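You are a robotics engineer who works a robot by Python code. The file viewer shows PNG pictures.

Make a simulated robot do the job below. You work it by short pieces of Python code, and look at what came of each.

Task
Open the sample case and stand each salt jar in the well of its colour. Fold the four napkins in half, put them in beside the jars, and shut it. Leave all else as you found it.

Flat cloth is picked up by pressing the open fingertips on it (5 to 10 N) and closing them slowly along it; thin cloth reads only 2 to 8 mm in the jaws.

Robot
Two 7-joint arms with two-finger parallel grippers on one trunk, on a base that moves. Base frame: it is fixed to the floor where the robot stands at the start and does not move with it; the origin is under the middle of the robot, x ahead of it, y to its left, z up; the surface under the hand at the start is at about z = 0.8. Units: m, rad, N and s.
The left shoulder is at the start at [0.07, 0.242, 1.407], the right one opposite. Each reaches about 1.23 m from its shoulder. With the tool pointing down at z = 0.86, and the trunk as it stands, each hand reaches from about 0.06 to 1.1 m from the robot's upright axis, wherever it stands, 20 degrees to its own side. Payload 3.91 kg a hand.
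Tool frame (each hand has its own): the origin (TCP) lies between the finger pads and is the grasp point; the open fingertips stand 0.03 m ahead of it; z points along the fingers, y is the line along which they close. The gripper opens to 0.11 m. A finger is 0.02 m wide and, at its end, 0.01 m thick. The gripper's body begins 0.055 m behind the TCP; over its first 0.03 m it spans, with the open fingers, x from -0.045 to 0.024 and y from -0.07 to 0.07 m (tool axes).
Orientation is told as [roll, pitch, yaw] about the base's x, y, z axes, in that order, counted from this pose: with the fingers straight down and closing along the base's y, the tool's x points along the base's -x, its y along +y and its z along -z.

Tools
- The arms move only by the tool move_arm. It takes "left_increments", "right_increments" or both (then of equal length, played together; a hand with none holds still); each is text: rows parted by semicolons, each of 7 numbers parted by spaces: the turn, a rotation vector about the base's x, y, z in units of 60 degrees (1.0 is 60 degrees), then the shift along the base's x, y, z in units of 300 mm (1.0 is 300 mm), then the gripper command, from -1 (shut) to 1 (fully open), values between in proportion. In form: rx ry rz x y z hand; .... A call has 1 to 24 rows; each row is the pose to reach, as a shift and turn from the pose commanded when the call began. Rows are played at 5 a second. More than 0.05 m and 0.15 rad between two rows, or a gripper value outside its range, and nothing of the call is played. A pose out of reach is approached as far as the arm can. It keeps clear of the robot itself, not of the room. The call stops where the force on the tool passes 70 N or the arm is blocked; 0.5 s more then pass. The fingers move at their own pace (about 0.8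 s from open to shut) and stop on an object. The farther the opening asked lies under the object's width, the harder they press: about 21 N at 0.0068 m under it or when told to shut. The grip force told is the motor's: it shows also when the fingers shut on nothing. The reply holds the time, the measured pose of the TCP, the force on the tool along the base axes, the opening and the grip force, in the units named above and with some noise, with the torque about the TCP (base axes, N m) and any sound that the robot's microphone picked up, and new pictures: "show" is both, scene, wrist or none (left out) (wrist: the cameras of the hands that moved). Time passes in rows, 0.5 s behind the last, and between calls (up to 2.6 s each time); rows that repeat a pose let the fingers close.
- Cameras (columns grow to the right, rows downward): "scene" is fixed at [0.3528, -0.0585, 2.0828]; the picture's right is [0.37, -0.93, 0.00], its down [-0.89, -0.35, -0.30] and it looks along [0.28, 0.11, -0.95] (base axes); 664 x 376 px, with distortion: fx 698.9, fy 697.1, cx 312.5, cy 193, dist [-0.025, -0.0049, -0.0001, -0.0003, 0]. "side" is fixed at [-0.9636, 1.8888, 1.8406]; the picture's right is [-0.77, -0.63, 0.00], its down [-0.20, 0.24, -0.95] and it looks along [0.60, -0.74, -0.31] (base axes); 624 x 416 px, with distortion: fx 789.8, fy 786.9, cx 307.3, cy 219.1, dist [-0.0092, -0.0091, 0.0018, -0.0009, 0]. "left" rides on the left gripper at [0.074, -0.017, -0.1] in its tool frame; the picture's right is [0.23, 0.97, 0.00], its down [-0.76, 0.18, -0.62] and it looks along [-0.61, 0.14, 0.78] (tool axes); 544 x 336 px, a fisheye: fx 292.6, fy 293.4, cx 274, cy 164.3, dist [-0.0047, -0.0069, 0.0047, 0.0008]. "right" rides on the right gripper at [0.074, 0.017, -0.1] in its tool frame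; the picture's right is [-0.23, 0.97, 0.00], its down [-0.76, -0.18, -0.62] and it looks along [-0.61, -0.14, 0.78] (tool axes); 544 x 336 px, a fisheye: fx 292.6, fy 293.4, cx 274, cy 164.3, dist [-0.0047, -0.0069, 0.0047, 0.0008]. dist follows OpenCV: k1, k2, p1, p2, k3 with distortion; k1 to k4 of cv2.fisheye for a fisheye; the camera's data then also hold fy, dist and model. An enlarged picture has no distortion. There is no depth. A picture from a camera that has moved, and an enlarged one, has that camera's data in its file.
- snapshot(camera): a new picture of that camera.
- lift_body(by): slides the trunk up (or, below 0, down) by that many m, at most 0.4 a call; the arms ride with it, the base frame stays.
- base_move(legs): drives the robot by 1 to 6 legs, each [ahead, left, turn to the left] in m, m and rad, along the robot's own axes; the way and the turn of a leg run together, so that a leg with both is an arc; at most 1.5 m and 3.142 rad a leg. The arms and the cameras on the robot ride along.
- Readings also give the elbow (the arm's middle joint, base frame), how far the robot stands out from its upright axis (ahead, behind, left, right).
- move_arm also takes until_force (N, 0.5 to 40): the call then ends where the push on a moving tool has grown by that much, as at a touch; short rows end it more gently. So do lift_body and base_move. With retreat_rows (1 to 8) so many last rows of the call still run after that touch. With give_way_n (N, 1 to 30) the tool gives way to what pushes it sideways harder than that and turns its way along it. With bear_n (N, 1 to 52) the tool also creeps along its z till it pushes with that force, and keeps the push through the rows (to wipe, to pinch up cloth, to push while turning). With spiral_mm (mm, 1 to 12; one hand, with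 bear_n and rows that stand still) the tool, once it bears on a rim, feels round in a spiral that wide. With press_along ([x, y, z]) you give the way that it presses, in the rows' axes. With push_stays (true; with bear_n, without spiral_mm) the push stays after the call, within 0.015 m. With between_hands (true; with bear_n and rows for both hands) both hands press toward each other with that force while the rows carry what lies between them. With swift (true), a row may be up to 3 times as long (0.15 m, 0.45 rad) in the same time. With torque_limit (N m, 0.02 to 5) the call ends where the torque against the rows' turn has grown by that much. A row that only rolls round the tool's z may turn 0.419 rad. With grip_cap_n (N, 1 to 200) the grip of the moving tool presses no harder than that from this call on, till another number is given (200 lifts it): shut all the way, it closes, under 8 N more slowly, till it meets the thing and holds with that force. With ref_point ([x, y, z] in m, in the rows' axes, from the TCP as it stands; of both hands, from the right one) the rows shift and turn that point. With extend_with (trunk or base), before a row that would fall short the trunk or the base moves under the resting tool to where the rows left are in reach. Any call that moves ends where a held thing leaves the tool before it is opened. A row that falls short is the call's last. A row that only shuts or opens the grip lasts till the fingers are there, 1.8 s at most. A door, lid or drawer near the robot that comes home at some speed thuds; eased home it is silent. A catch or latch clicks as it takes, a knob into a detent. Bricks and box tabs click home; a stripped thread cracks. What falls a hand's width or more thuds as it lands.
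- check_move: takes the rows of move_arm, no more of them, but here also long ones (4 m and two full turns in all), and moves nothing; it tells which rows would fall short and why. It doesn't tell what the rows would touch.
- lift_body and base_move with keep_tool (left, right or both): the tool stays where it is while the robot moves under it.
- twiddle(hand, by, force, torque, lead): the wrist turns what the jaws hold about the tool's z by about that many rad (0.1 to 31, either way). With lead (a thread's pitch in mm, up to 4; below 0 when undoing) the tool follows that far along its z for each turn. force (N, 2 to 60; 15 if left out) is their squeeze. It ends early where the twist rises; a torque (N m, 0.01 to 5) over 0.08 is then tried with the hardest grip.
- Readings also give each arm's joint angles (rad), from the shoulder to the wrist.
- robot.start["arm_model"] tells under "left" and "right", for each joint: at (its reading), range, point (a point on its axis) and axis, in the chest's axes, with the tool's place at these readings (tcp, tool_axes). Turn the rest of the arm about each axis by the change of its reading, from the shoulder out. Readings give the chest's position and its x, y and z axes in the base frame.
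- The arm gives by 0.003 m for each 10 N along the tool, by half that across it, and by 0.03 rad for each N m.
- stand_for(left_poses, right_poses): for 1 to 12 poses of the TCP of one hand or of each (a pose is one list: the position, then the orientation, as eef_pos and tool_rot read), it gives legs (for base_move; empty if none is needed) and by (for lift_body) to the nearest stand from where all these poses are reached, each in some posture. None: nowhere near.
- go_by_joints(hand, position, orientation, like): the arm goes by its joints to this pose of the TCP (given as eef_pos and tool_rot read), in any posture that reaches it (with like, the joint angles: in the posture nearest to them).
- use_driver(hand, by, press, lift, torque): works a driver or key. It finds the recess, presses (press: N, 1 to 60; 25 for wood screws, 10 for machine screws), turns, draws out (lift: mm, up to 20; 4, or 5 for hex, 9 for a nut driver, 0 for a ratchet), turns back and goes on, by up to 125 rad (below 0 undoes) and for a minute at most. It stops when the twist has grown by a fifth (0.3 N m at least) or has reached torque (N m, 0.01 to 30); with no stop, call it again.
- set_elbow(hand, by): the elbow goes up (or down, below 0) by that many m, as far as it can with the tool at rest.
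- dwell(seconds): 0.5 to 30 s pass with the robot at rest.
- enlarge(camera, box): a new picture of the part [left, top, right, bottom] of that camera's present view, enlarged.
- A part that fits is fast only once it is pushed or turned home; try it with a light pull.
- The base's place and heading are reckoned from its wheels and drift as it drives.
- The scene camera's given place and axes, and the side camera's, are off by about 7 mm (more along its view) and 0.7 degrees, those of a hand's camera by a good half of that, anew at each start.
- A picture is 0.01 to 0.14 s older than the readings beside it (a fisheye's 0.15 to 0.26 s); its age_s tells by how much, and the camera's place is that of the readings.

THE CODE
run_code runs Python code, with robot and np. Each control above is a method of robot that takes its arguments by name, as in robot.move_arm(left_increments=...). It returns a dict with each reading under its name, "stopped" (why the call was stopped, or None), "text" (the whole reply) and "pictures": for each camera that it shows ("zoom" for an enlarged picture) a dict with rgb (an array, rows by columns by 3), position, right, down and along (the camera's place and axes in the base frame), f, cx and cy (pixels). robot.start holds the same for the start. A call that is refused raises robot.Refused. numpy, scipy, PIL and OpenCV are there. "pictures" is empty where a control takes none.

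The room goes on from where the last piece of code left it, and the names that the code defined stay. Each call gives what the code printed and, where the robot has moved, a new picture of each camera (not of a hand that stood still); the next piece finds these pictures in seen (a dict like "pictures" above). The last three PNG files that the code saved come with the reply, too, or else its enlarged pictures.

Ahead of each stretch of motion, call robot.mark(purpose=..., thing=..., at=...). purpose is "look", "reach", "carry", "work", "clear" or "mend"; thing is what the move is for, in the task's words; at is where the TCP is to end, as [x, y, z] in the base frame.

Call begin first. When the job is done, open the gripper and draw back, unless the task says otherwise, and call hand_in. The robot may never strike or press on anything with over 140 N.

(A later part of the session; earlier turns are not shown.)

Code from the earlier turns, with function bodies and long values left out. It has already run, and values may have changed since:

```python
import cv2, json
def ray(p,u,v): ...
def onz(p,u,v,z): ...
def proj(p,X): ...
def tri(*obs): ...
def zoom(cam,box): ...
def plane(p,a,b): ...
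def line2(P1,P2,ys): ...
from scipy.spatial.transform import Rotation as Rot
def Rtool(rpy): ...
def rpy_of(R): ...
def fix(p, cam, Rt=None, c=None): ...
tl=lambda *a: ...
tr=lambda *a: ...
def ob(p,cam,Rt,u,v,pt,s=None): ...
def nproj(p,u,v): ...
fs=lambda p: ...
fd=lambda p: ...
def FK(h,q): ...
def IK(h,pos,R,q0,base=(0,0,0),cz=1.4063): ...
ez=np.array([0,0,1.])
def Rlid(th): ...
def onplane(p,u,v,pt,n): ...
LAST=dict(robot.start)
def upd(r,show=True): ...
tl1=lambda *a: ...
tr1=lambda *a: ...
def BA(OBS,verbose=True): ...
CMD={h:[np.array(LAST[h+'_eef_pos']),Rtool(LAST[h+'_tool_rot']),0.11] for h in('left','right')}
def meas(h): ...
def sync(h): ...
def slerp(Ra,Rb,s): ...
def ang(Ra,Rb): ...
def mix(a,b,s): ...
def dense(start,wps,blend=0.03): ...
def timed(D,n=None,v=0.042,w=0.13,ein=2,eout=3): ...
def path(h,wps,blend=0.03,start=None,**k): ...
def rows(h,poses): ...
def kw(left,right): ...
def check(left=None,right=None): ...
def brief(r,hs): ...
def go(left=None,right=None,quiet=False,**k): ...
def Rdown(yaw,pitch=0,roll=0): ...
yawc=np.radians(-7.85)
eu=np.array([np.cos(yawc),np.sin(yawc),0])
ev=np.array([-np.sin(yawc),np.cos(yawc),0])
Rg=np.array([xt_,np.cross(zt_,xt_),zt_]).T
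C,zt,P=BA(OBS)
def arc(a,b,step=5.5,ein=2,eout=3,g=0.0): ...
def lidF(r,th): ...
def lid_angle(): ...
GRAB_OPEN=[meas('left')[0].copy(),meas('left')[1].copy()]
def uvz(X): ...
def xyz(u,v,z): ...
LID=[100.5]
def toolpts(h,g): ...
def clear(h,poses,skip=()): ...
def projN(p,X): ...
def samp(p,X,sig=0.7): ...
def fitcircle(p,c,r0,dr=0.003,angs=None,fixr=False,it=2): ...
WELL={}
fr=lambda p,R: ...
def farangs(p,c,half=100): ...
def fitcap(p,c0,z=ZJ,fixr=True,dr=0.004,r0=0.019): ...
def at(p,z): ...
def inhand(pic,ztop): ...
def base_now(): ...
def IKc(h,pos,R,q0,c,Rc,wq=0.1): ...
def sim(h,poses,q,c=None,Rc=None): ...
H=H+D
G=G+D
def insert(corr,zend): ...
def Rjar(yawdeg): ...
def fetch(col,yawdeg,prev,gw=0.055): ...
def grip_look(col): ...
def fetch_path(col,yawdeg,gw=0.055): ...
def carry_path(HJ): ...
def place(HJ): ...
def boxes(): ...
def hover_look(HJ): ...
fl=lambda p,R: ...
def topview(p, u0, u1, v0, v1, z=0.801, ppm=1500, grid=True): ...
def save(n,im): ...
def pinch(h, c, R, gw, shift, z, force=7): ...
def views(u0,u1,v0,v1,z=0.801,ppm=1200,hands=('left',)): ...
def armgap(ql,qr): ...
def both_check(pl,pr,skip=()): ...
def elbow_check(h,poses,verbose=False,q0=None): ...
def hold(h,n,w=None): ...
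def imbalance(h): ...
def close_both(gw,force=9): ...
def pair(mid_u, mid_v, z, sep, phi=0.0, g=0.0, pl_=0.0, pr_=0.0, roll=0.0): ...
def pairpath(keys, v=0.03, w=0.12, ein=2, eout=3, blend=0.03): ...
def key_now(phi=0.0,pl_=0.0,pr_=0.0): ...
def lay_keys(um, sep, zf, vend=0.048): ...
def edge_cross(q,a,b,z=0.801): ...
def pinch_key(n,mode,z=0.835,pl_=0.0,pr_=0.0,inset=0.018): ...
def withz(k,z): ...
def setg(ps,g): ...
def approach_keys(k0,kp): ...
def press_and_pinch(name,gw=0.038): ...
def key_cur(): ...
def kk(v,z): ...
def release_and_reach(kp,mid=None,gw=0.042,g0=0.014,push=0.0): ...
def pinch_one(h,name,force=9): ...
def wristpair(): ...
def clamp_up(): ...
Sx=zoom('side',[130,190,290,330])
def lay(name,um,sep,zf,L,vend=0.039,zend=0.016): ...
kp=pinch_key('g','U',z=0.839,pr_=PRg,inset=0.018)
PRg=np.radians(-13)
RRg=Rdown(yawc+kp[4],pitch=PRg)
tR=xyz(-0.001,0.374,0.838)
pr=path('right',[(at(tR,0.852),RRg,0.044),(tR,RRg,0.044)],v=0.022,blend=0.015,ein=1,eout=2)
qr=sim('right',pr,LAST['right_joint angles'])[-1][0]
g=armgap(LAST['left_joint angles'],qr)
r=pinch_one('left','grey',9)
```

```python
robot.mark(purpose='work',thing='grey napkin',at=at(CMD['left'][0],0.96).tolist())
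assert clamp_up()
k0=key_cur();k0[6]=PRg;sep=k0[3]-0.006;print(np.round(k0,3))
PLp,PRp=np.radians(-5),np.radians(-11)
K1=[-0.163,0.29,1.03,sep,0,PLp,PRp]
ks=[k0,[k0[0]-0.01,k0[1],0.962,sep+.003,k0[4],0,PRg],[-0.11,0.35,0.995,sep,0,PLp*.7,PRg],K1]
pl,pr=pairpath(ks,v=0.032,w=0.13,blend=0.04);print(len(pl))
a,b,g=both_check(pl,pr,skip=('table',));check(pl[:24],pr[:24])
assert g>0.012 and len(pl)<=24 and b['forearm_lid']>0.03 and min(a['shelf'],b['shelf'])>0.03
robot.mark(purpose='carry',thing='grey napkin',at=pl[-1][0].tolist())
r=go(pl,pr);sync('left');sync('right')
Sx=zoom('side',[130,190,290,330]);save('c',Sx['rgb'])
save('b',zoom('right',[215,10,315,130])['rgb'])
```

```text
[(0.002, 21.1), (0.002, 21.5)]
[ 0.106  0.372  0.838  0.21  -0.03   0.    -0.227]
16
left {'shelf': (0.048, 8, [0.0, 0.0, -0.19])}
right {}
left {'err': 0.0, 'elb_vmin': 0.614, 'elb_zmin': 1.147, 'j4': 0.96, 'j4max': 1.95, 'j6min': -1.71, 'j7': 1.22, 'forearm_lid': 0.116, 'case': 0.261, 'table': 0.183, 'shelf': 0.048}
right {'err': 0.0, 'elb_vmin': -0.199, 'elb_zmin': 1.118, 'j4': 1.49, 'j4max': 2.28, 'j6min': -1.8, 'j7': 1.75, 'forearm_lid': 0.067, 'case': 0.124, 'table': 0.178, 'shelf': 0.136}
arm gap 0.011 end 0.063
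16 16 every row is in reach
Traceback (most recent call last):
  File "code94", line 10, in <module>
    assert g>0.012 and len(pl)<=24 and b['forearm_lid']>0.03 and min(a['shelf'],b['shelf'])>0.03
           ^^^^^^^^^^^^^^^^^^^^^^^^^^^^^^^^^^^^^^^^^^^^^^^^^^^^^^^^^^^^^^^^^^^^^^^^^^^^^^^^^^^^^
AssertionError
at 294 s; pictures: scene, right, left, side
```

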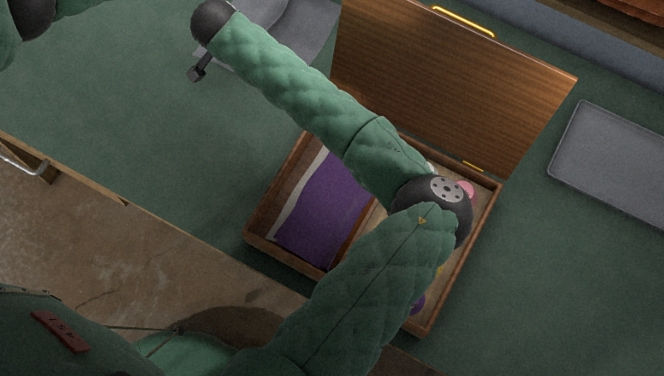

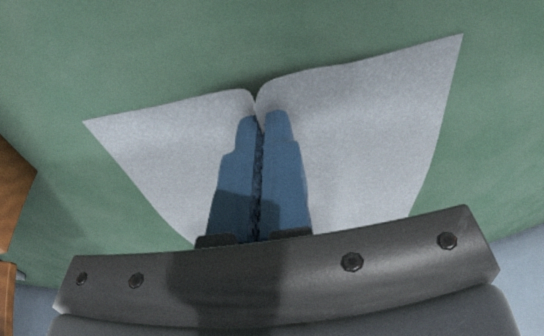

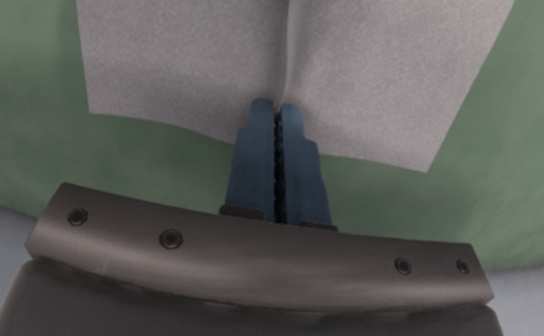

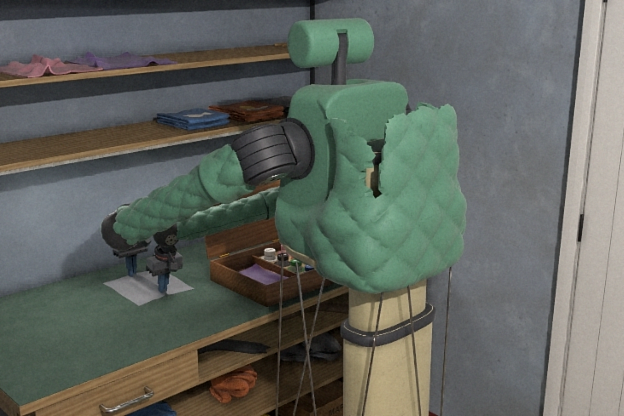

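```python
ks=[k0,[k0[0]-0.06,k0[1],0.962,sep+.003,k0[4],0,PRg-np.radians(1)],[-0.11,0.35,0.995,sep,0,PLp*.7,PRg],K1]
pl,pr=pairpath(ks,v=0.030,w=0.13,blend=0.04);print(len(pl))
a,b,g=both_check(pl,pr,skip=('table',))
assert g>0.015 and len(pl)<=24 and b['forearm_lid']>0.03 and min(a['shelf'],b['shelf'])>0.03
robot.mark(purpose='carry',thing='grey napkin',at=pl[-1][0].tolist())
r=go(pl,pr);sync('left');sync('right')
Sx=zoom('side',[130,190,290,330]);save('c',Sx['rgb'])
save('b',zoom('right',[215,10,315,130])['rgb'])
```

```text
15
left {}
right {}
left {'err': 0.0, 'elb_vmin': 0.617, 'elb_zmin': 1.146, 'j4': 0.97, 'j4max': 1.95, 'j6min': -1.71, 'j7': 1.22, 'forearm_lid': 0.116, 'case': 0.259, 'table': 0.182, 'shelf': 0.052}
right {'err': 0.0, 'elb_vmin': -0.199, 'elb_zmin': 1.117, 'j4': 1.49, 'j4max': 2.28, 'j6min': -1.8, 'j7': 1.75, 'forearm_lid': 0.07, 'case': 0.122, 'table': 0.177, 'shelf': 0.171}
arm gap 0.013 end 0.063
Traceback (most recent call last):
  File "code95", line 5, in <module>
    assert g>0.015 and len(pl)<=24 and b['forearm_lid']>0.03 and min(a['shelf'],b['shelf'])>0.03
           ^^^^^^^^^^^^^^^^^^^^^^^^^^^^^^^^^^^^^^^^^^^^^^^^^^^^^^^^^^^^^^^^^^^^^^^^^^^^^^^^^^^^^
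AssertionError
at 294 s; pictures: none, as the robot has not moved
```

```python
ol=sim('left',pl,LAST['left_joint angles']);orr=sim('right',pr,LAST['right_joint angles'])
gs=[round(armgap(x[0],y[0]),3) for x,y in zip(ol,orr)];g0=armgap(LAST['left_joint angles'],LAST['right_joint angles']);print(round(g0,3),gs)
g0m=armgap(sim('left',[CMD['left']],LAST['left_joint angles'])[0][0],sim('right',[CMD['right']],LAST['right_joint angles'])[0][0]);print('same model, present pose',round(g0m,3))
if min(gs)>=g0m-0.002:
    robot.mark(purpose='carry',thing='grey napkin',at=pl[-1][0].tolist())
    r=go(pl,pr);sync('left');sync('right')
    Sx=zoom('side',[130,190,290,330]);save('c',Sx['rgb'])
    save('b',zoom('right',[215,10,315,130])['rgb'])
```

```text
0.013 [0.013, 0.018, 0.025, 0.032, 0.04, 0.049, 0.053, 0.058, 0.064, 0.069, 0.068, 0.066, 0.064, 0.063, 0.063]
same model, present pose 0.008
t 297.3 stopped: None
  left pos [0.8606, 0.2475, 1.0302] rot [0.0, -0.077, -0.143] F [-0.1, -0.1, -0.5] T [-0.01, 0.0, -0.02] w 0.002 gf 20.7 
    q [0.986, 0.576, -1.234, 1.967, 1.037, -1.716, 1.23] elbow [0.711, 0.73, 1.157]
  right pos [0.6587, 0.2751, 1.0301] rot [0.0, -0.192, -0.138] F [0.0, -0.1, -0.1] T [0.01, -0.02, 0.01] w 0.002 gf 21.4 
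    q [1.005, 0.438, -1.494, 2.297, 0.867, -1.815, 1.761] elbow [0.628, -0.213, 1.139]
  > left joints allow a turn about the tool's z of: [4.363, -1.92]
  > right joints allow a turn about the tool's z of: [1.396, -5.585]
  > stops so far: 1
at 297 s; pictures: scene, right, left, side, c.png, b.png
```

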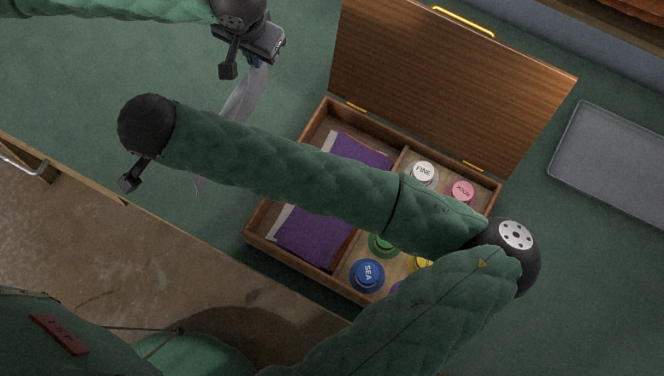

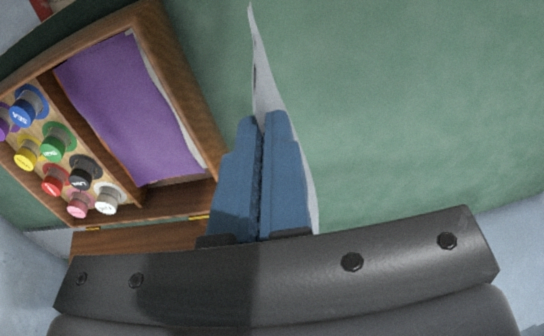

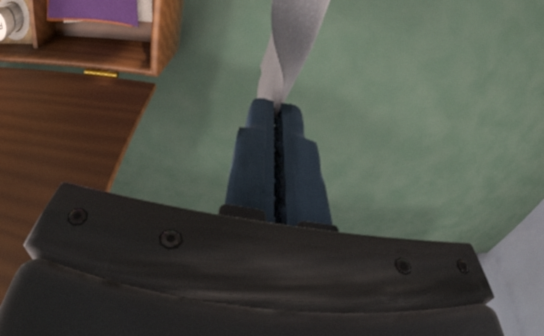

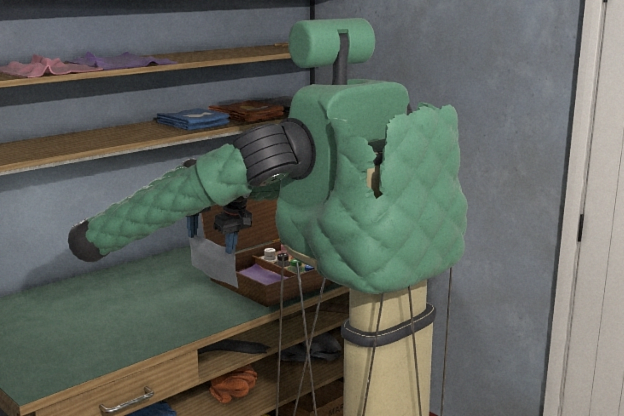

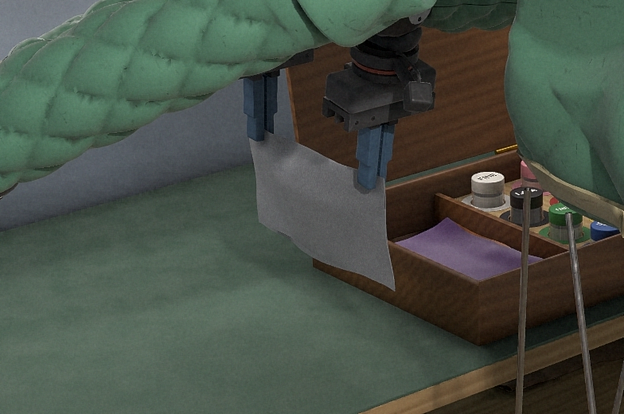

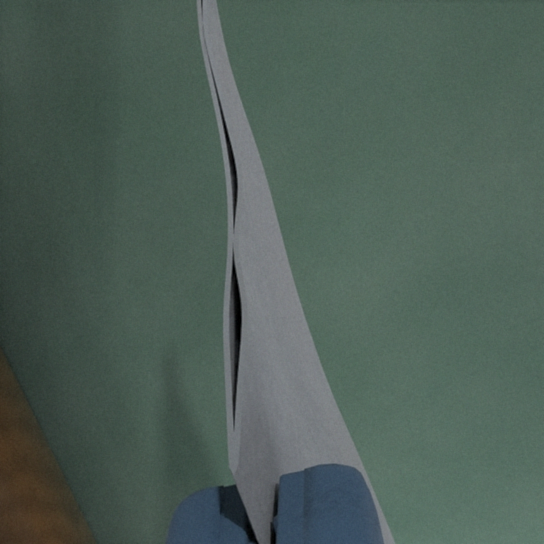

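```python
Rx=robot.snapshot(camera='right')['pictures']['right'];q=fr(Rx,meas('right')[1])
fc=uvz(tri((q,250,2),(fd(Sx),395,291))[0]);bc=uvz(onplane(fd(Sx),259,221,xyz(0,.29,0),ev));print(fc,bc,uvz(onplane(fd(Sx),395,291,xyz(0,.29,0),ev)))
Lh=1.0-(fc[2]+bc[2])/2;um=-0.163+(-0.159-(fc[0]+bc[0])/2);print('L',Lh,'um',um)
um=float(np.clip(um,-0.166,-0.158))
assert 0.1<Lh<0.12
ks=[key_now(0,PLp,PRp),[um,0.167,1.03,sep+.004,0,PLp,PRp],[um,0.04,0.868,sep+.004,0,PLp,PRp]]
check(*pairpath(ks,v=0.04))
r=lay('grey',um,sep+0.004,0.821,Lh,vend=0.041,zend=0.018)
```

```text
[-0.2901  0.2858  0.8871] [-0.0498  0.29    0.8982] [-0.2965  0.29    0.8903]
L 0.10737103605641174 um -0.1520185551738015
11 11 every row is in reach
left {'lid': (0.022, 20, [-0.045, -0.07, -0.055]), 'caseL': (0.044, 11, [0.01, 0.011, 0.03]), 'caseB': (0.03, 20, [-0.01, -0.0, 0.03])}
right {'caseL': (0.043, 11, [0.01, 0.011, 0.03]), 'caseF': (0.03, 20, [0.01, -0.02, -0.025])}
left {'err': 0.0, 'elb_vmin': 0.511, 'elb_zmin': 1.079, 'j4': 1.48, 'j4max': 1.94, 'j6min': -1.74, 'j7': 1.3, 'forearm_lid': 0.047, 'case': 0.125, 'table': 0.189, 'shelf': 0.102}
right {'err': 0.0, 'elb_vmin': -0.431, 'elb_zmin': 1.141, 'j4': 2.27, 'j4max': 2.39, 'j6min': -1.79, 'j7': 1.74, 'forearm_lid': 0.187, 'case': 0.127, 'table': 0.201, 'shelf': 0.245}
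arm gap 0.063 end 0.067
t 302.7 stopped: None
  left pos [0.8334, -0.0003, 0.8685] rot [0.002, -0.096, -0.134] F [-0.2, 0.4, -0.7] T [-0.08, -0.02, -0.01] w 0.002 gf 21.0 
    q [0.901, 0.131, -1.4, 1.517, 0.806, -1.562, 1.302] elbow [0.711, 0.497, 1.077]
  right pos [0.6278, 0.0279, 0.8683] rot [0.002, -0.192, -0.138] F [-0.1, -0.2, 0.2] T [0.03, -0.03, 0.03] w 0.002 gf 21.3 
    q [0.827, 0.974, -1.607, 2.288, 0.613, -1.353, 1.461] elbow [0.42, -0.42, 1.18]
  > left joints allow a turn about the tool's z of: [4.538, -2.094]
  > right joints allow a turn about the tool's z of: [2.967, -5.061]
  > stops so far: 1
at 303 s; pictures: scene, right, left, side, c.png, tv.png
```

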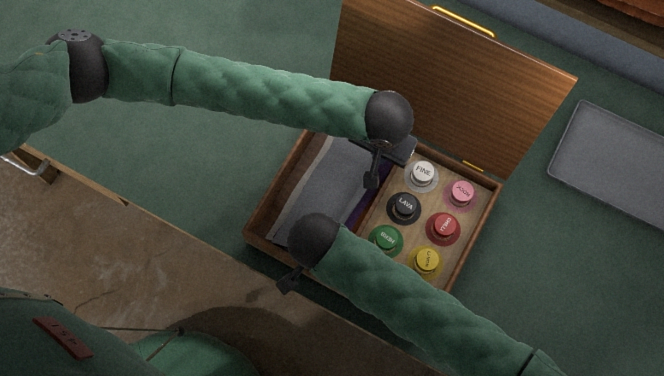

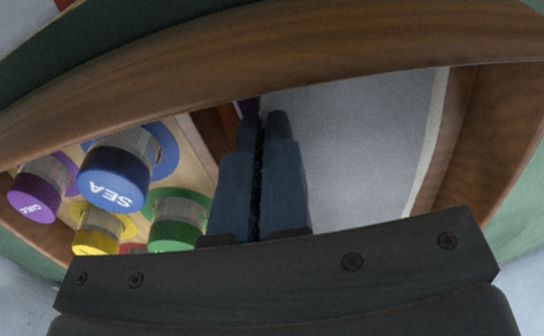

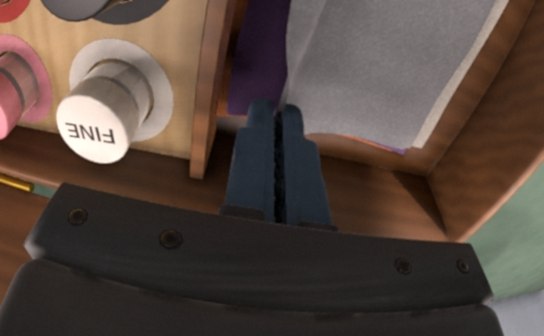

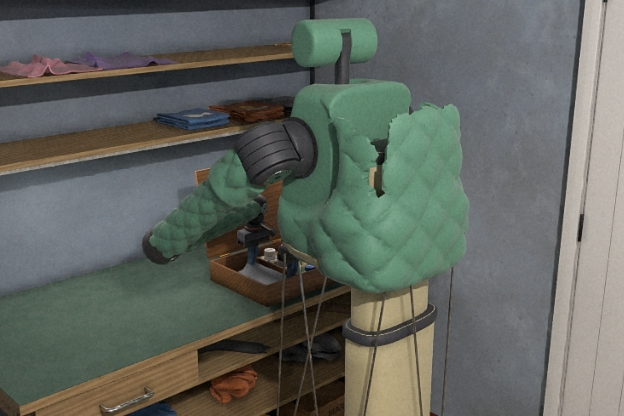

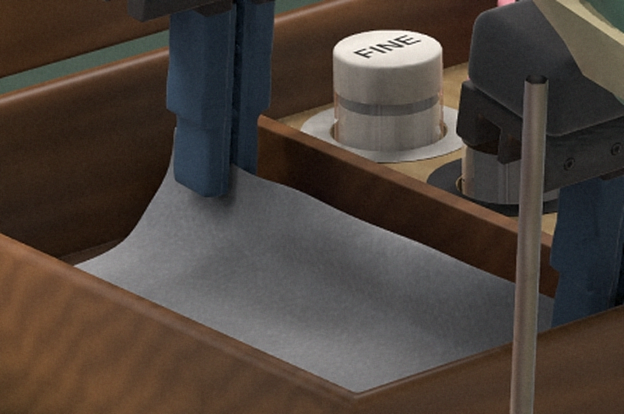

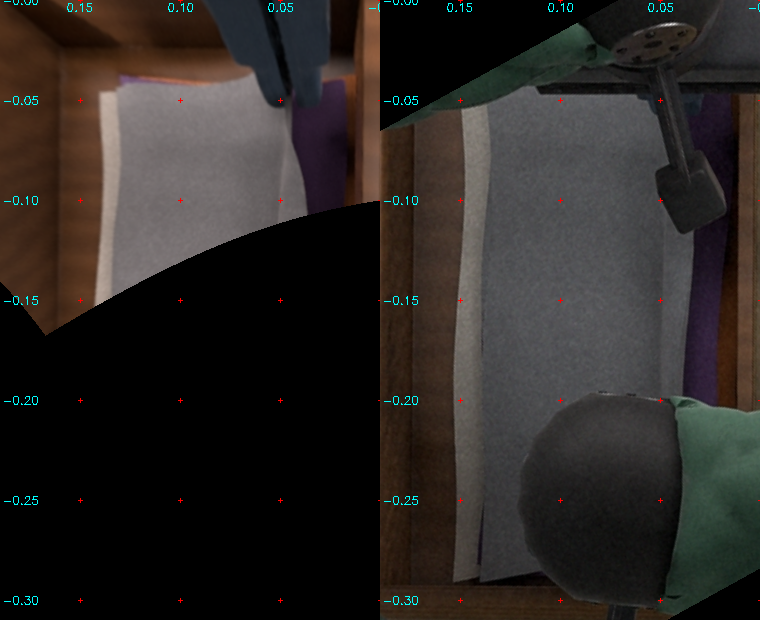

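```python
pR,RR_,_=CMD['right']
for name,W in (('A',[(-.265,.04,.95),(-.15,-.30,.97)]),('B',[(-.265,.04,.95),(-.12,-.20,.96),(-.07,-.30,.96),(0.0,-.33,.96)]),('C',[(-.265,.04,.95),(-.30,-.1,1.0),(-.30,-.27,1.0)])):
    ps=path('right',[(xyz(*w),RR_,0.06) for w in W],blend=0.04);print(name);e=elbow_check('right',ps)
    # the same after the elbow is let down
    q=np.array(LAST['right_joint angles']);c_,Rc_=base_now()
    q2,err,el,_=IKc('right',xyz(*W[0]),RR_,np.array([0.2,0.62,-0.75,2.33,0.55,-1.8,1.0]),c_,Rc_);print('  low elbow',uvz(el),q2.round(2));elbow_check('right',[p for p in ps if p[0][2]>0.94],q0=q2)
Go,Ro=GRAB_OPEN
Go=H+Rlid(np.radians(100.6))@(G-H);print(Go,GRAB_OPEN[0],np.degrees(ang(Ro,Rlid(np.radians(100.6))@Rg)))
pL,RL_,_=CMD['left'];Ro=Rlid(np.radians(100.6))@Rg
pre=Go-0.06*Ro[:,2]
W=[(at(pL,0.95),RL_,0.03),(xyz(-.06,.30,.965),slerp(RL_,Ro,.1),0.045),(xyz(0.02,.34,1.0),slerp(RL_,Ro,.45),0.045),(xyz(.135,.29,1.075),slerp(RL_,Ro,.88),0.045),(pre,Ro,0.045)]
pl=path('left',W,blend=0.05,v=.047,w=.14);print(len(pl));clear('left',pl);elbow_check('left',pl);check(pl[:24])
Hz=zoom('scene',[420,0,520,57]);save('h',Hz['rgb'])
for n in('hL','hR'):
    f0=P[n].copy();f0[2]=0.915;print(n,proj(fs(Hz),H+Rlid(np.radians(100.6))@(f0-H)))
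```

```text
A
right {'err': 0.0, 'elb_vmin': -0.547, 'elb_zmin': 1.182, 'j4': 2.04, 'j4max': 2.38, 'j6min': -1.41, 'j7': 1.45, 'forearm_lid': 0.203, 'case': 0.139, 'table': 0.213, 'shelf': 0.232}
  low elbow [-0.5632 -0.3666  1.0064] [ 0.15  0.76 -0.68  2.39  0.55 -1.79  1.  ]
right {'err': 0.0, 'elb_vmin': -0.527, 'elb_zmin': 1.016, 'j4': 2.04, 'j4max': 2.38, 'j6min': -1.76, 'j7': 0.99, 'forearm_lid': 0.203, 'case': 0.161, 'table': 0.202, 'shelf': 0.232}
B
right {'err': 0.0, 'elb_vmin': -0.529, 'elb_zmin': 1.182, 'j4': 1.69, 'j4max': 2.37, 'j6min': -1.41, 'j7': 1.45, 'forearm_lid': 0.113, 'case': 0.139, 'table': 0.213, 'shelf': 0.115}
  low elbow [-0.5632 -0.3666  1.0064] [ 0.15  0.76 -0.68  2.39  0.55 -1.79  1.  ]
right {'err': 0.0, 'elb_vmin': -0.484, 'elb_zmin': 1.014, 'j4': 1.69, 'j4max': 2.37, 'j6min': -1.76, 'j7': 0.99, 'forearm_lid': 0.113, 'case': 0.158, 'table': 0.198, 'shelf': 0.115}
C
right {'err': 0.0, 'elb_vmin': -0.557, 'elb_zmin': 1.182, 'j4': 2.29, 'j4max': 2.49, 'j6min': -1.42, 'j7': 1.45, 'forearm_lid': 0.273, 'case': 0.139, 'table': 0.213, 'shelf': 0.349}
  low elbow [-0.5632 -0.3666  1.0064] [ 0.15  0.76 -0.68  2.39  0.55 -1.79  1.  ]
right {'err': 0.0, 'elb_vmin': -0.545, 'elb_zmin': 1.016, 'j4': 2.35, 'j4max': 2.49, 'j6min': -1.77, 'j7': 1.0, 'forearm_lid': 0.291, 'case': 0.166, 'table': 0.205, 'shelf': 0.349}
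[ 0.9851 -0.0138  1.1436] [ 0.9855 -0.0144  1.1436] 0.9375277321674447
23
left {'lid': (0.025, 0, [-0.045, -0.07, -0.055]), 'caseB': (0.029, 0, [-0.01, -0.014, 0.03])}
left {'err': 0.0, 'elb_vmin': 0.464, 'elb_zmin': 1.083, 'j4': 0.84, 'j4max': 1.85, 'j6min': -1.75, 'j7': 1.3, 'forearm_lid': 0.051, 'case': 0.137, 'table': 0.193, 'shelf': 0.076}
23 0 every row is in reach
hL [82.7498 34.6651]
hR [517.6105 234.1961]
at 303 s; pictures: scene, side, h.png
```

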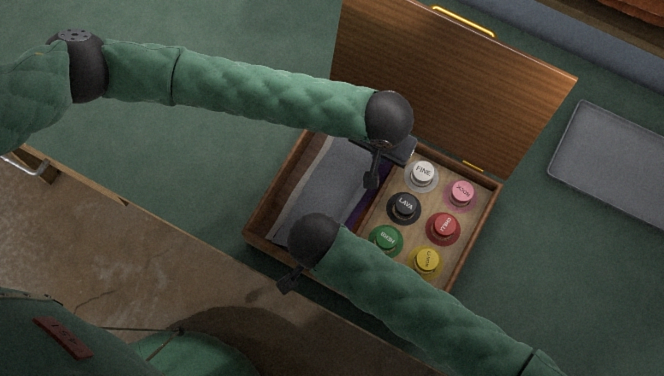

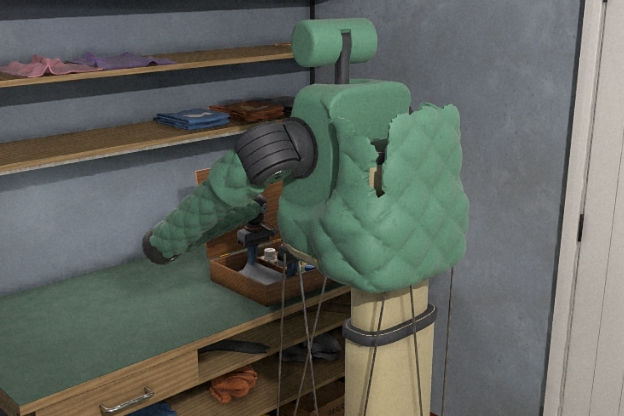

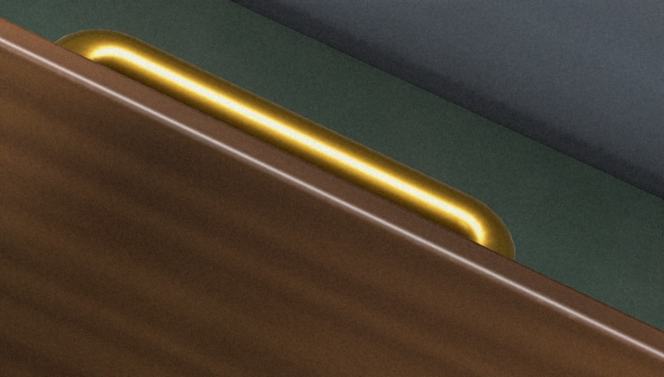

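```python
g0=0.016
pl=[[pL,RL_,g0]]+path('left',[(at(pL,0.90),RL_,g0)]+W,start=[pL,RL_,g0],blend=0.05,v=.047,w=.14,eout=2)
mid=xyz(-.14,-.06,0.96)
pr=[[pR,RR_,g0]]+path('right',[(at(pR,0.90),RR_,g0),(at(pR,0.955),RR_,0.03),(mid,RR_,0.06)],start=[pR,RR_,g0],blend=0.03,n=16)
print(len(pl),len(pr))
a,b,g=both_check(pl,pr,skip=('table',));assert g>0.03 and b['elb_vmin']>-0.495 and len(pl)<=24
robot.mark(purpose='reach',thing='handle of the sample case',at=Go.tolist())
r=go(pl,pr);sync('left');sync('right');print(uvz(LAST['right_elbow']))
Lh_=zoom('left',[190,0,370,150]);q=fl(Lh_,meas('left')[1]);Rl=Rlid(np.radians(100.6))
im=Lh_['rgb'].copy()
for X in (P['hL'],P['hR'],at(P['hL'],.915),at(P['hR'],.915),at((P['hL']+P['hR'])/2,.915),P['FR']):
    u_=proj(q,H+Rl@(X-H));print(u_);cv2.drawMarker(im,(int(u_[0]),int(u_[1])),(255,0,0),0,14,1)
save('h',im)
Bz=zoom('scene',[230,90,520,345]);save('s',Bz['rgb'])
save('c',zoom('side',[222,240,302,295])['rgb'])
```

```text
23 17
left {'lid': (0.023, 0, [-0.045, -0.07, -0.055]), 'caseB': (0.029, 0, [-0.01, -0.019, 0.03])}
right {'caseF': (0.03, 0, [0.01, -0.028, -0.025])}
left {'err': 0.0, 'elb_vmin': 0.463, 'elb_zmin': 1.078, 'j4': 0.84, 'j4max': 1.85, 'j6min': -1.75, 'j7': 1.31, 'forearm_lid': 0.048, 'case': 0.125, 'table': 0.188, 'shelf': 0.076}
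right {'err': 0.0, 'elb_vmin': -0.48, 'elb_zmin': 1.177, 'j4': 2.17, 'j4max': 2.37, 'j6min': -1.43, 'j7': 1.45, 'forearm_lid': 0.167, 'case': 0.126, 'table': 0.2, 'shelf': 0.227}
arm gap 0.065 end 0.232
t 308.0 stopped: None
  left pos [1.0258, 0.0296, 1.1374] rot [-1.679, 0.154, -0.757] F [0.5, 0.0, -0.1] T [-0.07, -0.02, -0.08] w 0.0442 gf 0.1 
    q [0.939, 0.044, -0.737, 0.911, 2.283, -1.655, 0.251] elbow [0.7321, 0.459, 1.109]
  right pos [0.7341, -0.0884, 0.9602] rot [0.002, -0.197, -0.134] F [-0.5, 0.0, -0.2] T [0.0, -0.08, 0.03] w 0.0591 gf 0.0 
    q [1.009, 1.134, -1.492, 2.203, 0.925, -1.283, 1.171] elbow [0.392, -0.466, 1.27]
  > left joints allow a turn about the tool's z of: [3.316, -2.967]
  > right joints allow a turn about the tool's z of: [1.92, -4.363]
  > stops so far: 1
[-0.4277 -0.4805  1.27  ]
[284.2735 159.1672]
[227.6913 292.074 ]
[254.4777 313.072 ]
[210.6281 381.1183]
[226.9796 355.7439]
[150.7322 343.1632]
at 308 s; pictures: scene, right, left, side, h.png, s.png, c.png
```

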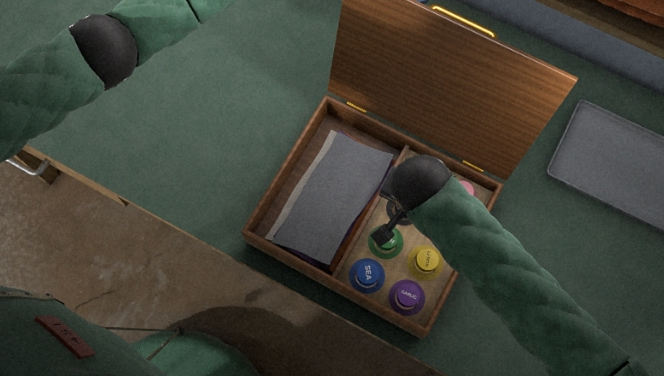

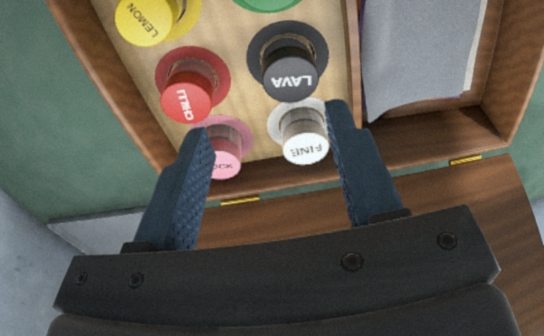

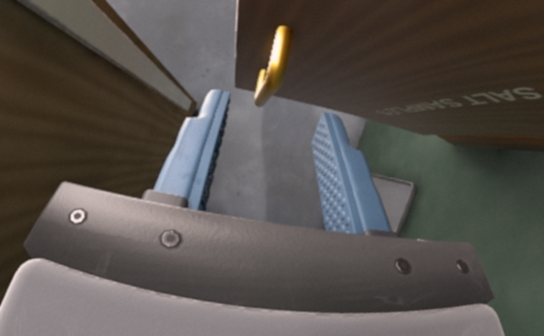

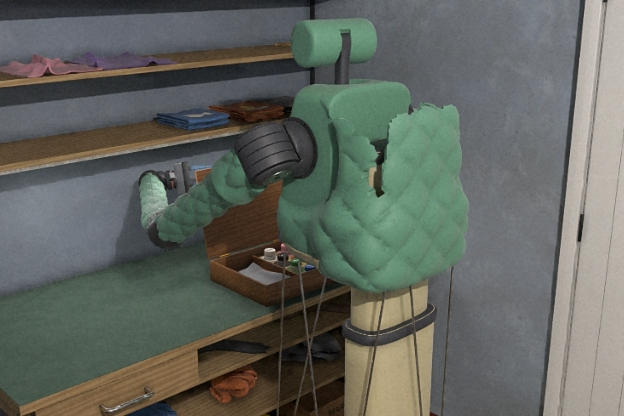

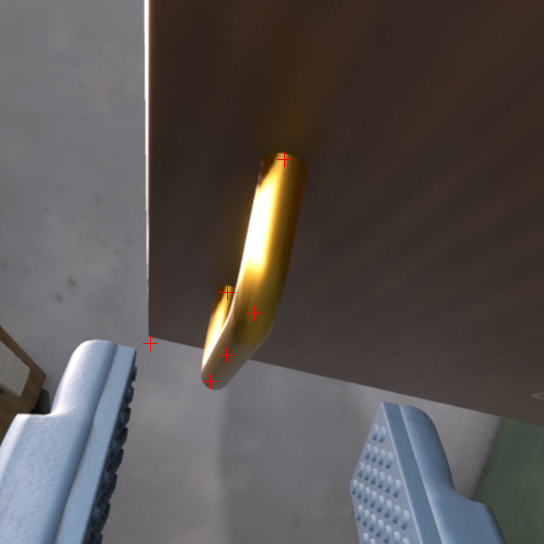

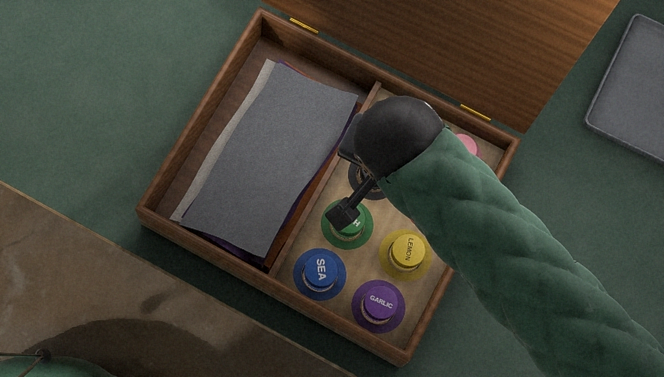

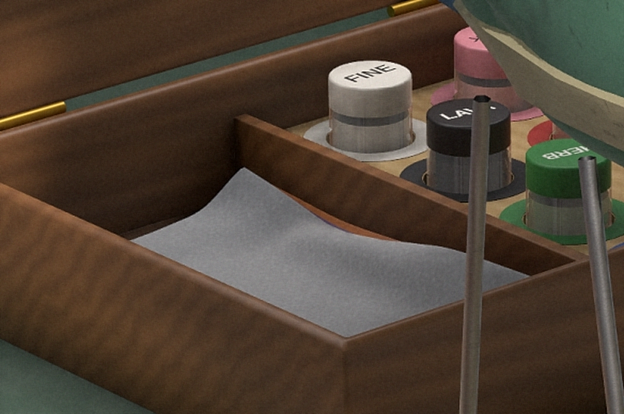

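```python
Sz=zoom('scene',[255,115,405,285]);Sc=zoom('side',[222,240,302,295]);Rz=zoom('right',[340,0,520,140])
save('tv',topview(fs(Sz),-.32,0.01,-.01,.20,z=0.822,ppm=2200))
save('a',Rz['rgb'])
print('highest corner of the stack',uvz(tri((fs(Bz),357,96),(fd(Sc),246,167))[0]))
print('white jar top',uvz(onplane(fd(Sc),370,74,WELL['white'],eu)))
```

```text
highest corner of the stack [-0.0358  0.0214  0.8339]
white jar top [-0.0483 -0.0458  0.8676]
at 308 s; pictures: tv.png, a.png
```

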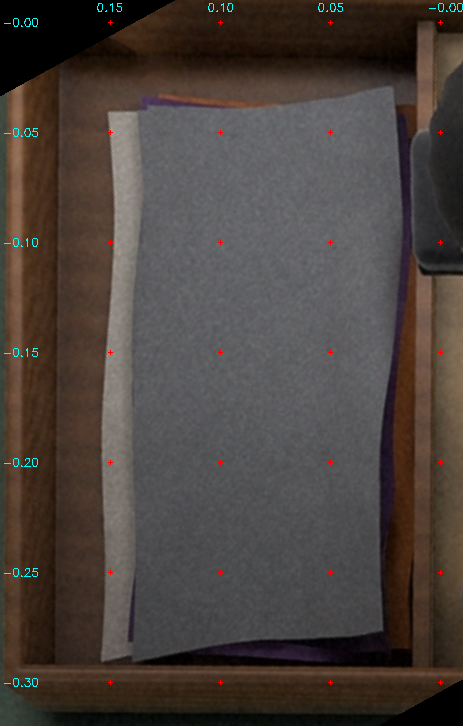

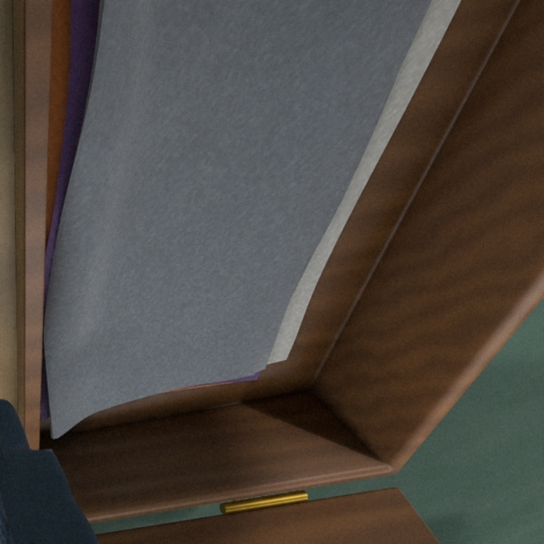

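```python
c_,Rc_=base_now();_,_,pts=FK('right',LAST['right_joint angles']);S_=Rc_@pts[1]+c_;E_=Rc_@pts[3]+c_;W_=Rc_@pts[5]+c_
ax=(W_-S_)/np.linalg.norm(W_-S_);circ=np.array([uvz(S_+Rot.from_rotvec(ax*t).as_matrix()@(E_-S_)) for t in np.linspace(-1,1,41)])
print('elbow circle: most right',circ[:,1].min().round(3));print(circ[::4].round(3))
assert circ[:,1].min()>-0.505
robot.mark(purpose='clear',thing='sample case',at=LAST['right_eef_pos'])
r=upd(robot.set_elbow(hand='right',by=-0.26),False);brief(r,['right']);sync('right');print(uvz(LAST['right_elbow']))
park=xyz(-.10,-.31,0.97)
pr=path('right',[(park,CMD['right'][1],0.11)],v=0.04)
clear('right',pr);e=elbow_check('right',pr)
```

```text
elbow circle: most right -0.485
[[-0.233 -0.291  1.594]
 [-0.265 -0.359  1.547]
 [-0.302 -0.414  1.488]
 [-0.342 -0.454  1.419]
 [-0.385 -0.478  1.345]
 [-0.427 -0.485  1.267]
 [-0.468 -0.473  1.189]
 [-0.506 -0.445  1.114]
 [-0.539 -0.4    1.044]
 [-0.566 -0.342  0.983]
 [-0.586 -0.271  0.934]]
t 310.9 stopped: None
  right pos [0.7339, -0.0884, 0.9602] rot [0.007, -0.197, -0.136] F [0.0, -0.1, 0.0] T [0.02, 0.0, 0.02] w 0.0591 gf 0.0 
    q [0.168, 0.764, -0.414, 2.201, 0.677, -1.744, 0.728] elbow [0.282, -0.341, 1.017]
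  > stops so far: 1
[-0.5537 -0.3717  1.017 ]
right {}
right {'err': 0.0, 'elb_vmin': -0.471, 'elb_zmin': 1.019, 'j4': 1.94, 'j4max': 2.17, 'j6min': -1.73, 'j7': 0.7, 'forearm_lid': 0.147, 'case': 0.147, 'table': 0.188, 'shelf': 0.188}
at 311 s; pictures: scene, side
```

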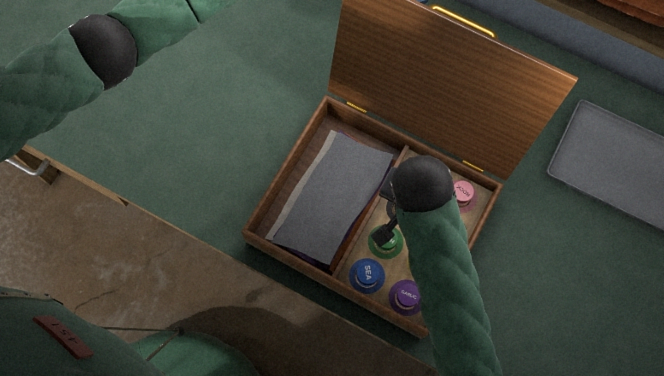

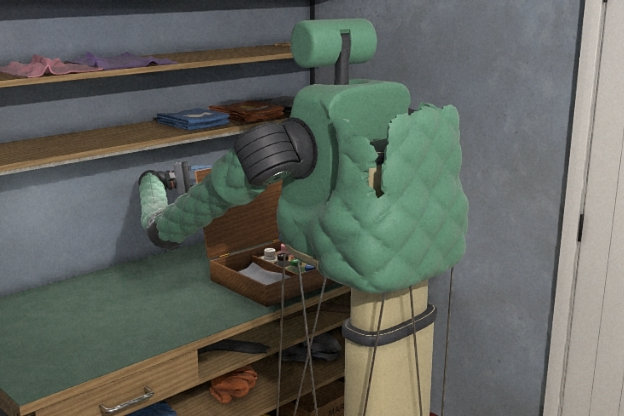

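```python
pl=path('left',[(Go,Ro,0.034)],n=len(pr))
pl+=[[Go,Ro,0.0]];pr+=[pr[-1]]
robot.mark(purpose='reach',thing='handle of the sample case',at=Go.tolist())
r=go(pl,pr);sync('right');print(uvz(LAST['right_elbow']),lidF(r,100.6))
Fz=zoom('scene',[230,90,520,345]);save('s',Fz['rgb'])
```

```text
t 313.7 stopped: None
  left pos [0.9848, -0.0137, 1.1439] rot [-1.679, 0.152, -0.758] F [1.3, -0.2, 2.9] T [-0.04, -0.04, -0.08] w 0.0099 gf 20.9 
    q [0.901, 0.023, -0.759, 1.007, 2.267, -1.567, 0.284] elbow [0.719, 0.449, 1.092]
  right pos [0.7404, -0.3424, 0.9697] rot [0.003, -0.195, -0.138] F [-0.3, -0.1, 0.2] T [0.02, -0.03, 0.03] w 0.1082 gf 0.1 
    q [-0.009, 1.037, -0.096, 1.962, 0.956, -1.494, 0.403] elbow [0.206, -0.433, 1.128]
  > left joints allow a turn about the tool's z of: [3.316, -2.967]
  > right joints allow a turn about the tool's z of: [3.316, -3.491]
  > stops so far: 1
[-0.6164 -0.4732  1.128 ] {'tang': np.float64(0.8), 'rad': np.float64(3.1), 'lat': np.float64(-0.0)}
at 314 s; pictures: scene, right, left, side, s.png
```

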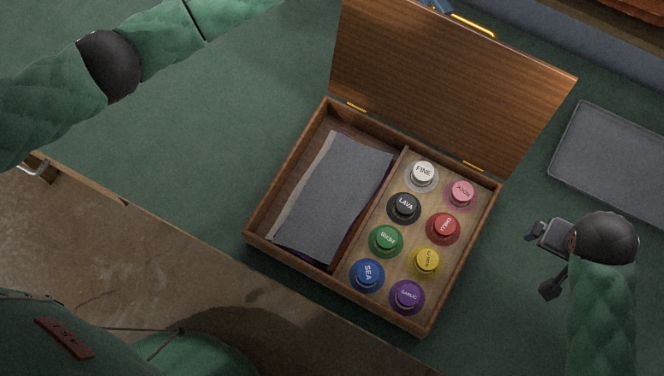

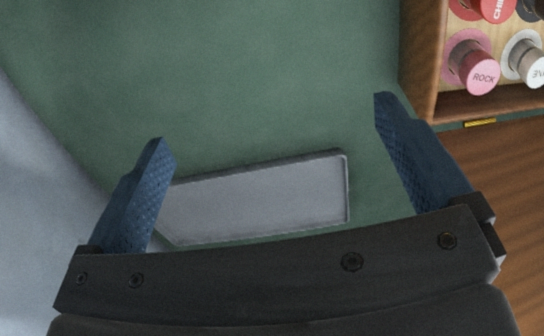

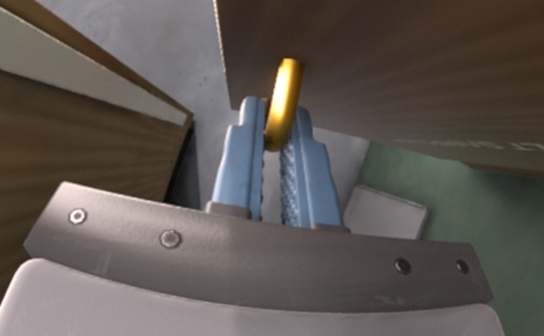

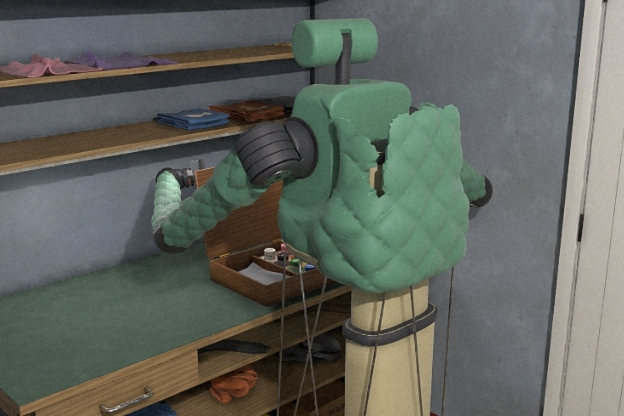

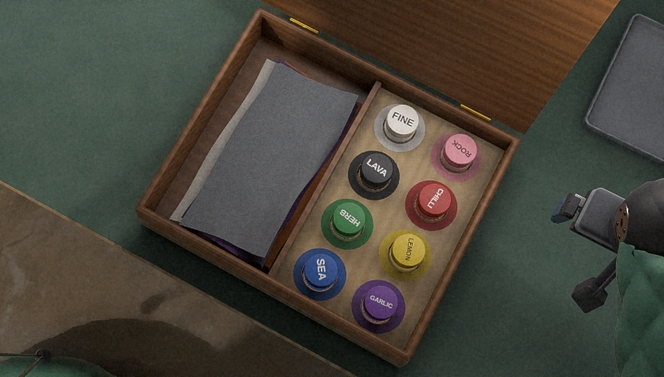

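```python
pl=arc(100.6,3.0,5.6);print(len(pl));e=elbow_check('left',pl);check(pl)
assert len(pl)<=24 and e['table']>0.05 and e['shelf']>0.005 and e['err']<0.001
robot.mark(purpose='work',thing='lid of the sample case',at=G.tolist())
r=go(pl);print(lid_angle(),lidF(r,3))
if not r['stopped'] and np.linalg.norm(r['left_force'])<15:
    r=go(arc(3.0,-1.5,0.7,0,0),until_force=8);th=lid_angle();print(th,lidF(r,0))
save('c',zoom('side',[200,215,360,315])['rgb'])
```

```text
20
left {'err': 0.0, 'elb_vmin': 0.464, 'elb_zmin': 0.957, 'j4': 0.99, 'j4max': 2.07, 'j6min': -1.57, 'j7': 0.37, 'forearm_lid': -0.034, 'case': 0.116, 'table': 0.087, 'shelf': 0.03}
20 0 every row is in reach
t 318.1 stopped: None
  left pos [0.6113, 0.0377, 0.9369] rot [-0.082, -0.958, -1.639] F [6.0, 1.3, -3.7] T [-0.15, -0.04, 0.01] w 0.0099 gf 21.3 
    q [0.45, 0.429, -1.176, 2.079, 0.927, -0.904, -0.342] elbow [0.536, 0.678, 0.958]
  > left joints allow a turn about the tool's z of: [5.411, -3.142]
  > stops so far: 1
3.0402430550754396 {'tang': np.float64(-3.4), 'rad': np.float64(-6.0), 'lat': np.float64(2.1)}
t 320.1 stopped: stopped in row 7 (left hand): the force on the tool changed by as much as was asked; the commanded pose now lies on the row's line, as far along as the tool got
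  left pos [0.6082, 0.0382, 0.9216] rot [0.033, -0.962, -1.731] F [5.3, 2.0, -2.5] T [-0.05, -0.02, 0.04] w 0.0099 gf 20.6 
    q [0.431, 0.435, -1.19, 2.072, 0.862, -0.866, -0.375] elbow [0.527, 0.682, 0.954]
  > left joints allow a turn about the tool's z of: [5.236, -2.967]
  > stops so far: 1
  > stopped in row 7 (left hand): the force on the tool changed by as much as was asked; the commanded pose now lies on the row's line, as far along as the tool got
-0.08778441683164374 {'tang': np.float64(-2.5), 'rad': np.float64(-5.0), 'lat': np.float64(2.7)}
at 320 s; pictures: scene, left, side, c.png
```

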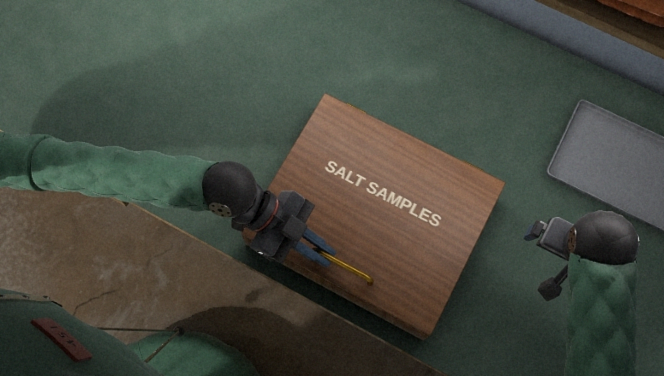

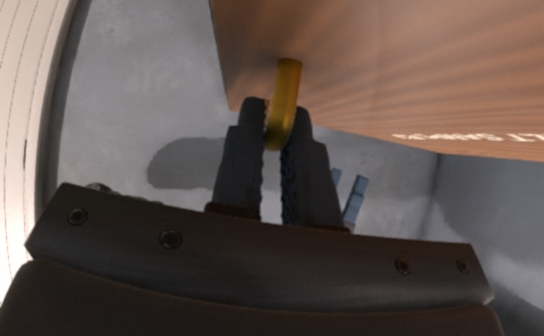

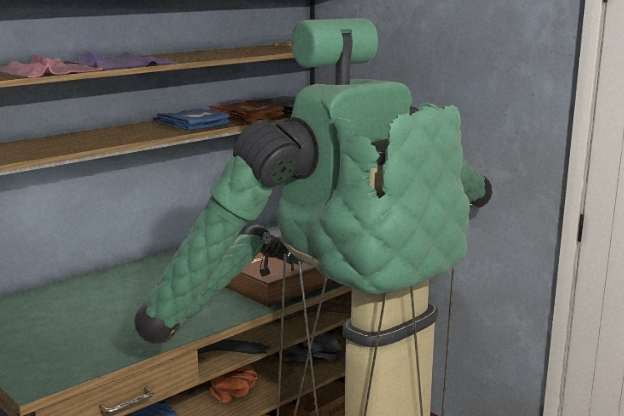

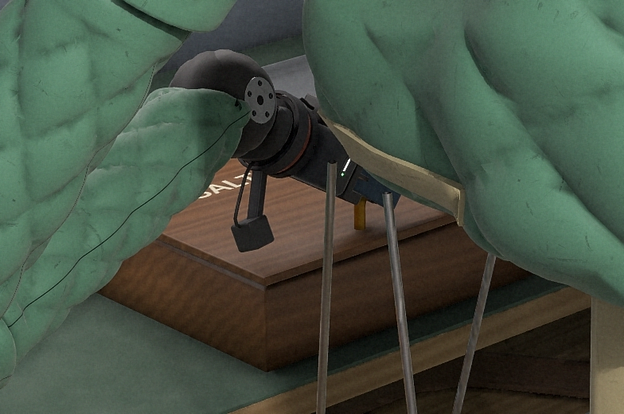

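```python
p,R,_=CMD['left'];fin=xyz(-.24,.26,1.04)
pl=[[p,R,0.04]]+path('left',[(p-0.06*R[:,2]+0.01*ez,R,0.06),(fin,R,0.11)],start=[p,R,0.04],blend=0.03,v=0.04)
LID[0]=0.0;clear('left',pl);e=elbow_check('left',pl)
robot.mark(purpose='clear',thing='sample case',at=fin.tolist())
r=go(pl)
Ea=zoom('side',[200,215,360,315]);save('c',Ea['rgb'])
Eb=zoom('scene',[230,80,520,350]);save('s',Eb['rgb'])
save('a',zoom('right',[330,0,544,200])['rgb'])
```

```text
left {'lid': (0.009, 0, [0.082, -0.019, -0.11]), 'caseL': (0.019, 0, [0.082, -0.019, -0.11]), 'caseF': (0.019, 0, [0.082, -0.019, -0.11])}
left {'err': 0.0, 'elb_vmin': 0.671, 'elb_zmin': 0.958, 'j4': 2.05, 'j4max': 2.27, 'j6min': -0.89, 'j7': 0.55, 'forearm_lid': 0.092, 'case': 0.102, 'table': 0.091, 'shelf': 0.287}
t 323.8 stopped: None
  left pos [0.6782, 0.2421, 1.0392] rot [0.026, -0.953, -1.728] F [0.1, 0.0, -0.5] T [-0.1, 0.02, -0.02] w 0.1079 gf 0.1 
    q [0.539, 0.85, -1.016, 2.297, 1.311, -0.862, -0.522] elbow [0.538, 0.871, 1.091]
  > left joints allow a turn about the tool's z of: [2.443, -3.665]
  > stops so far: 1
at 324 s; pictures: scene, left, side, c.png, s.png, a.png
```

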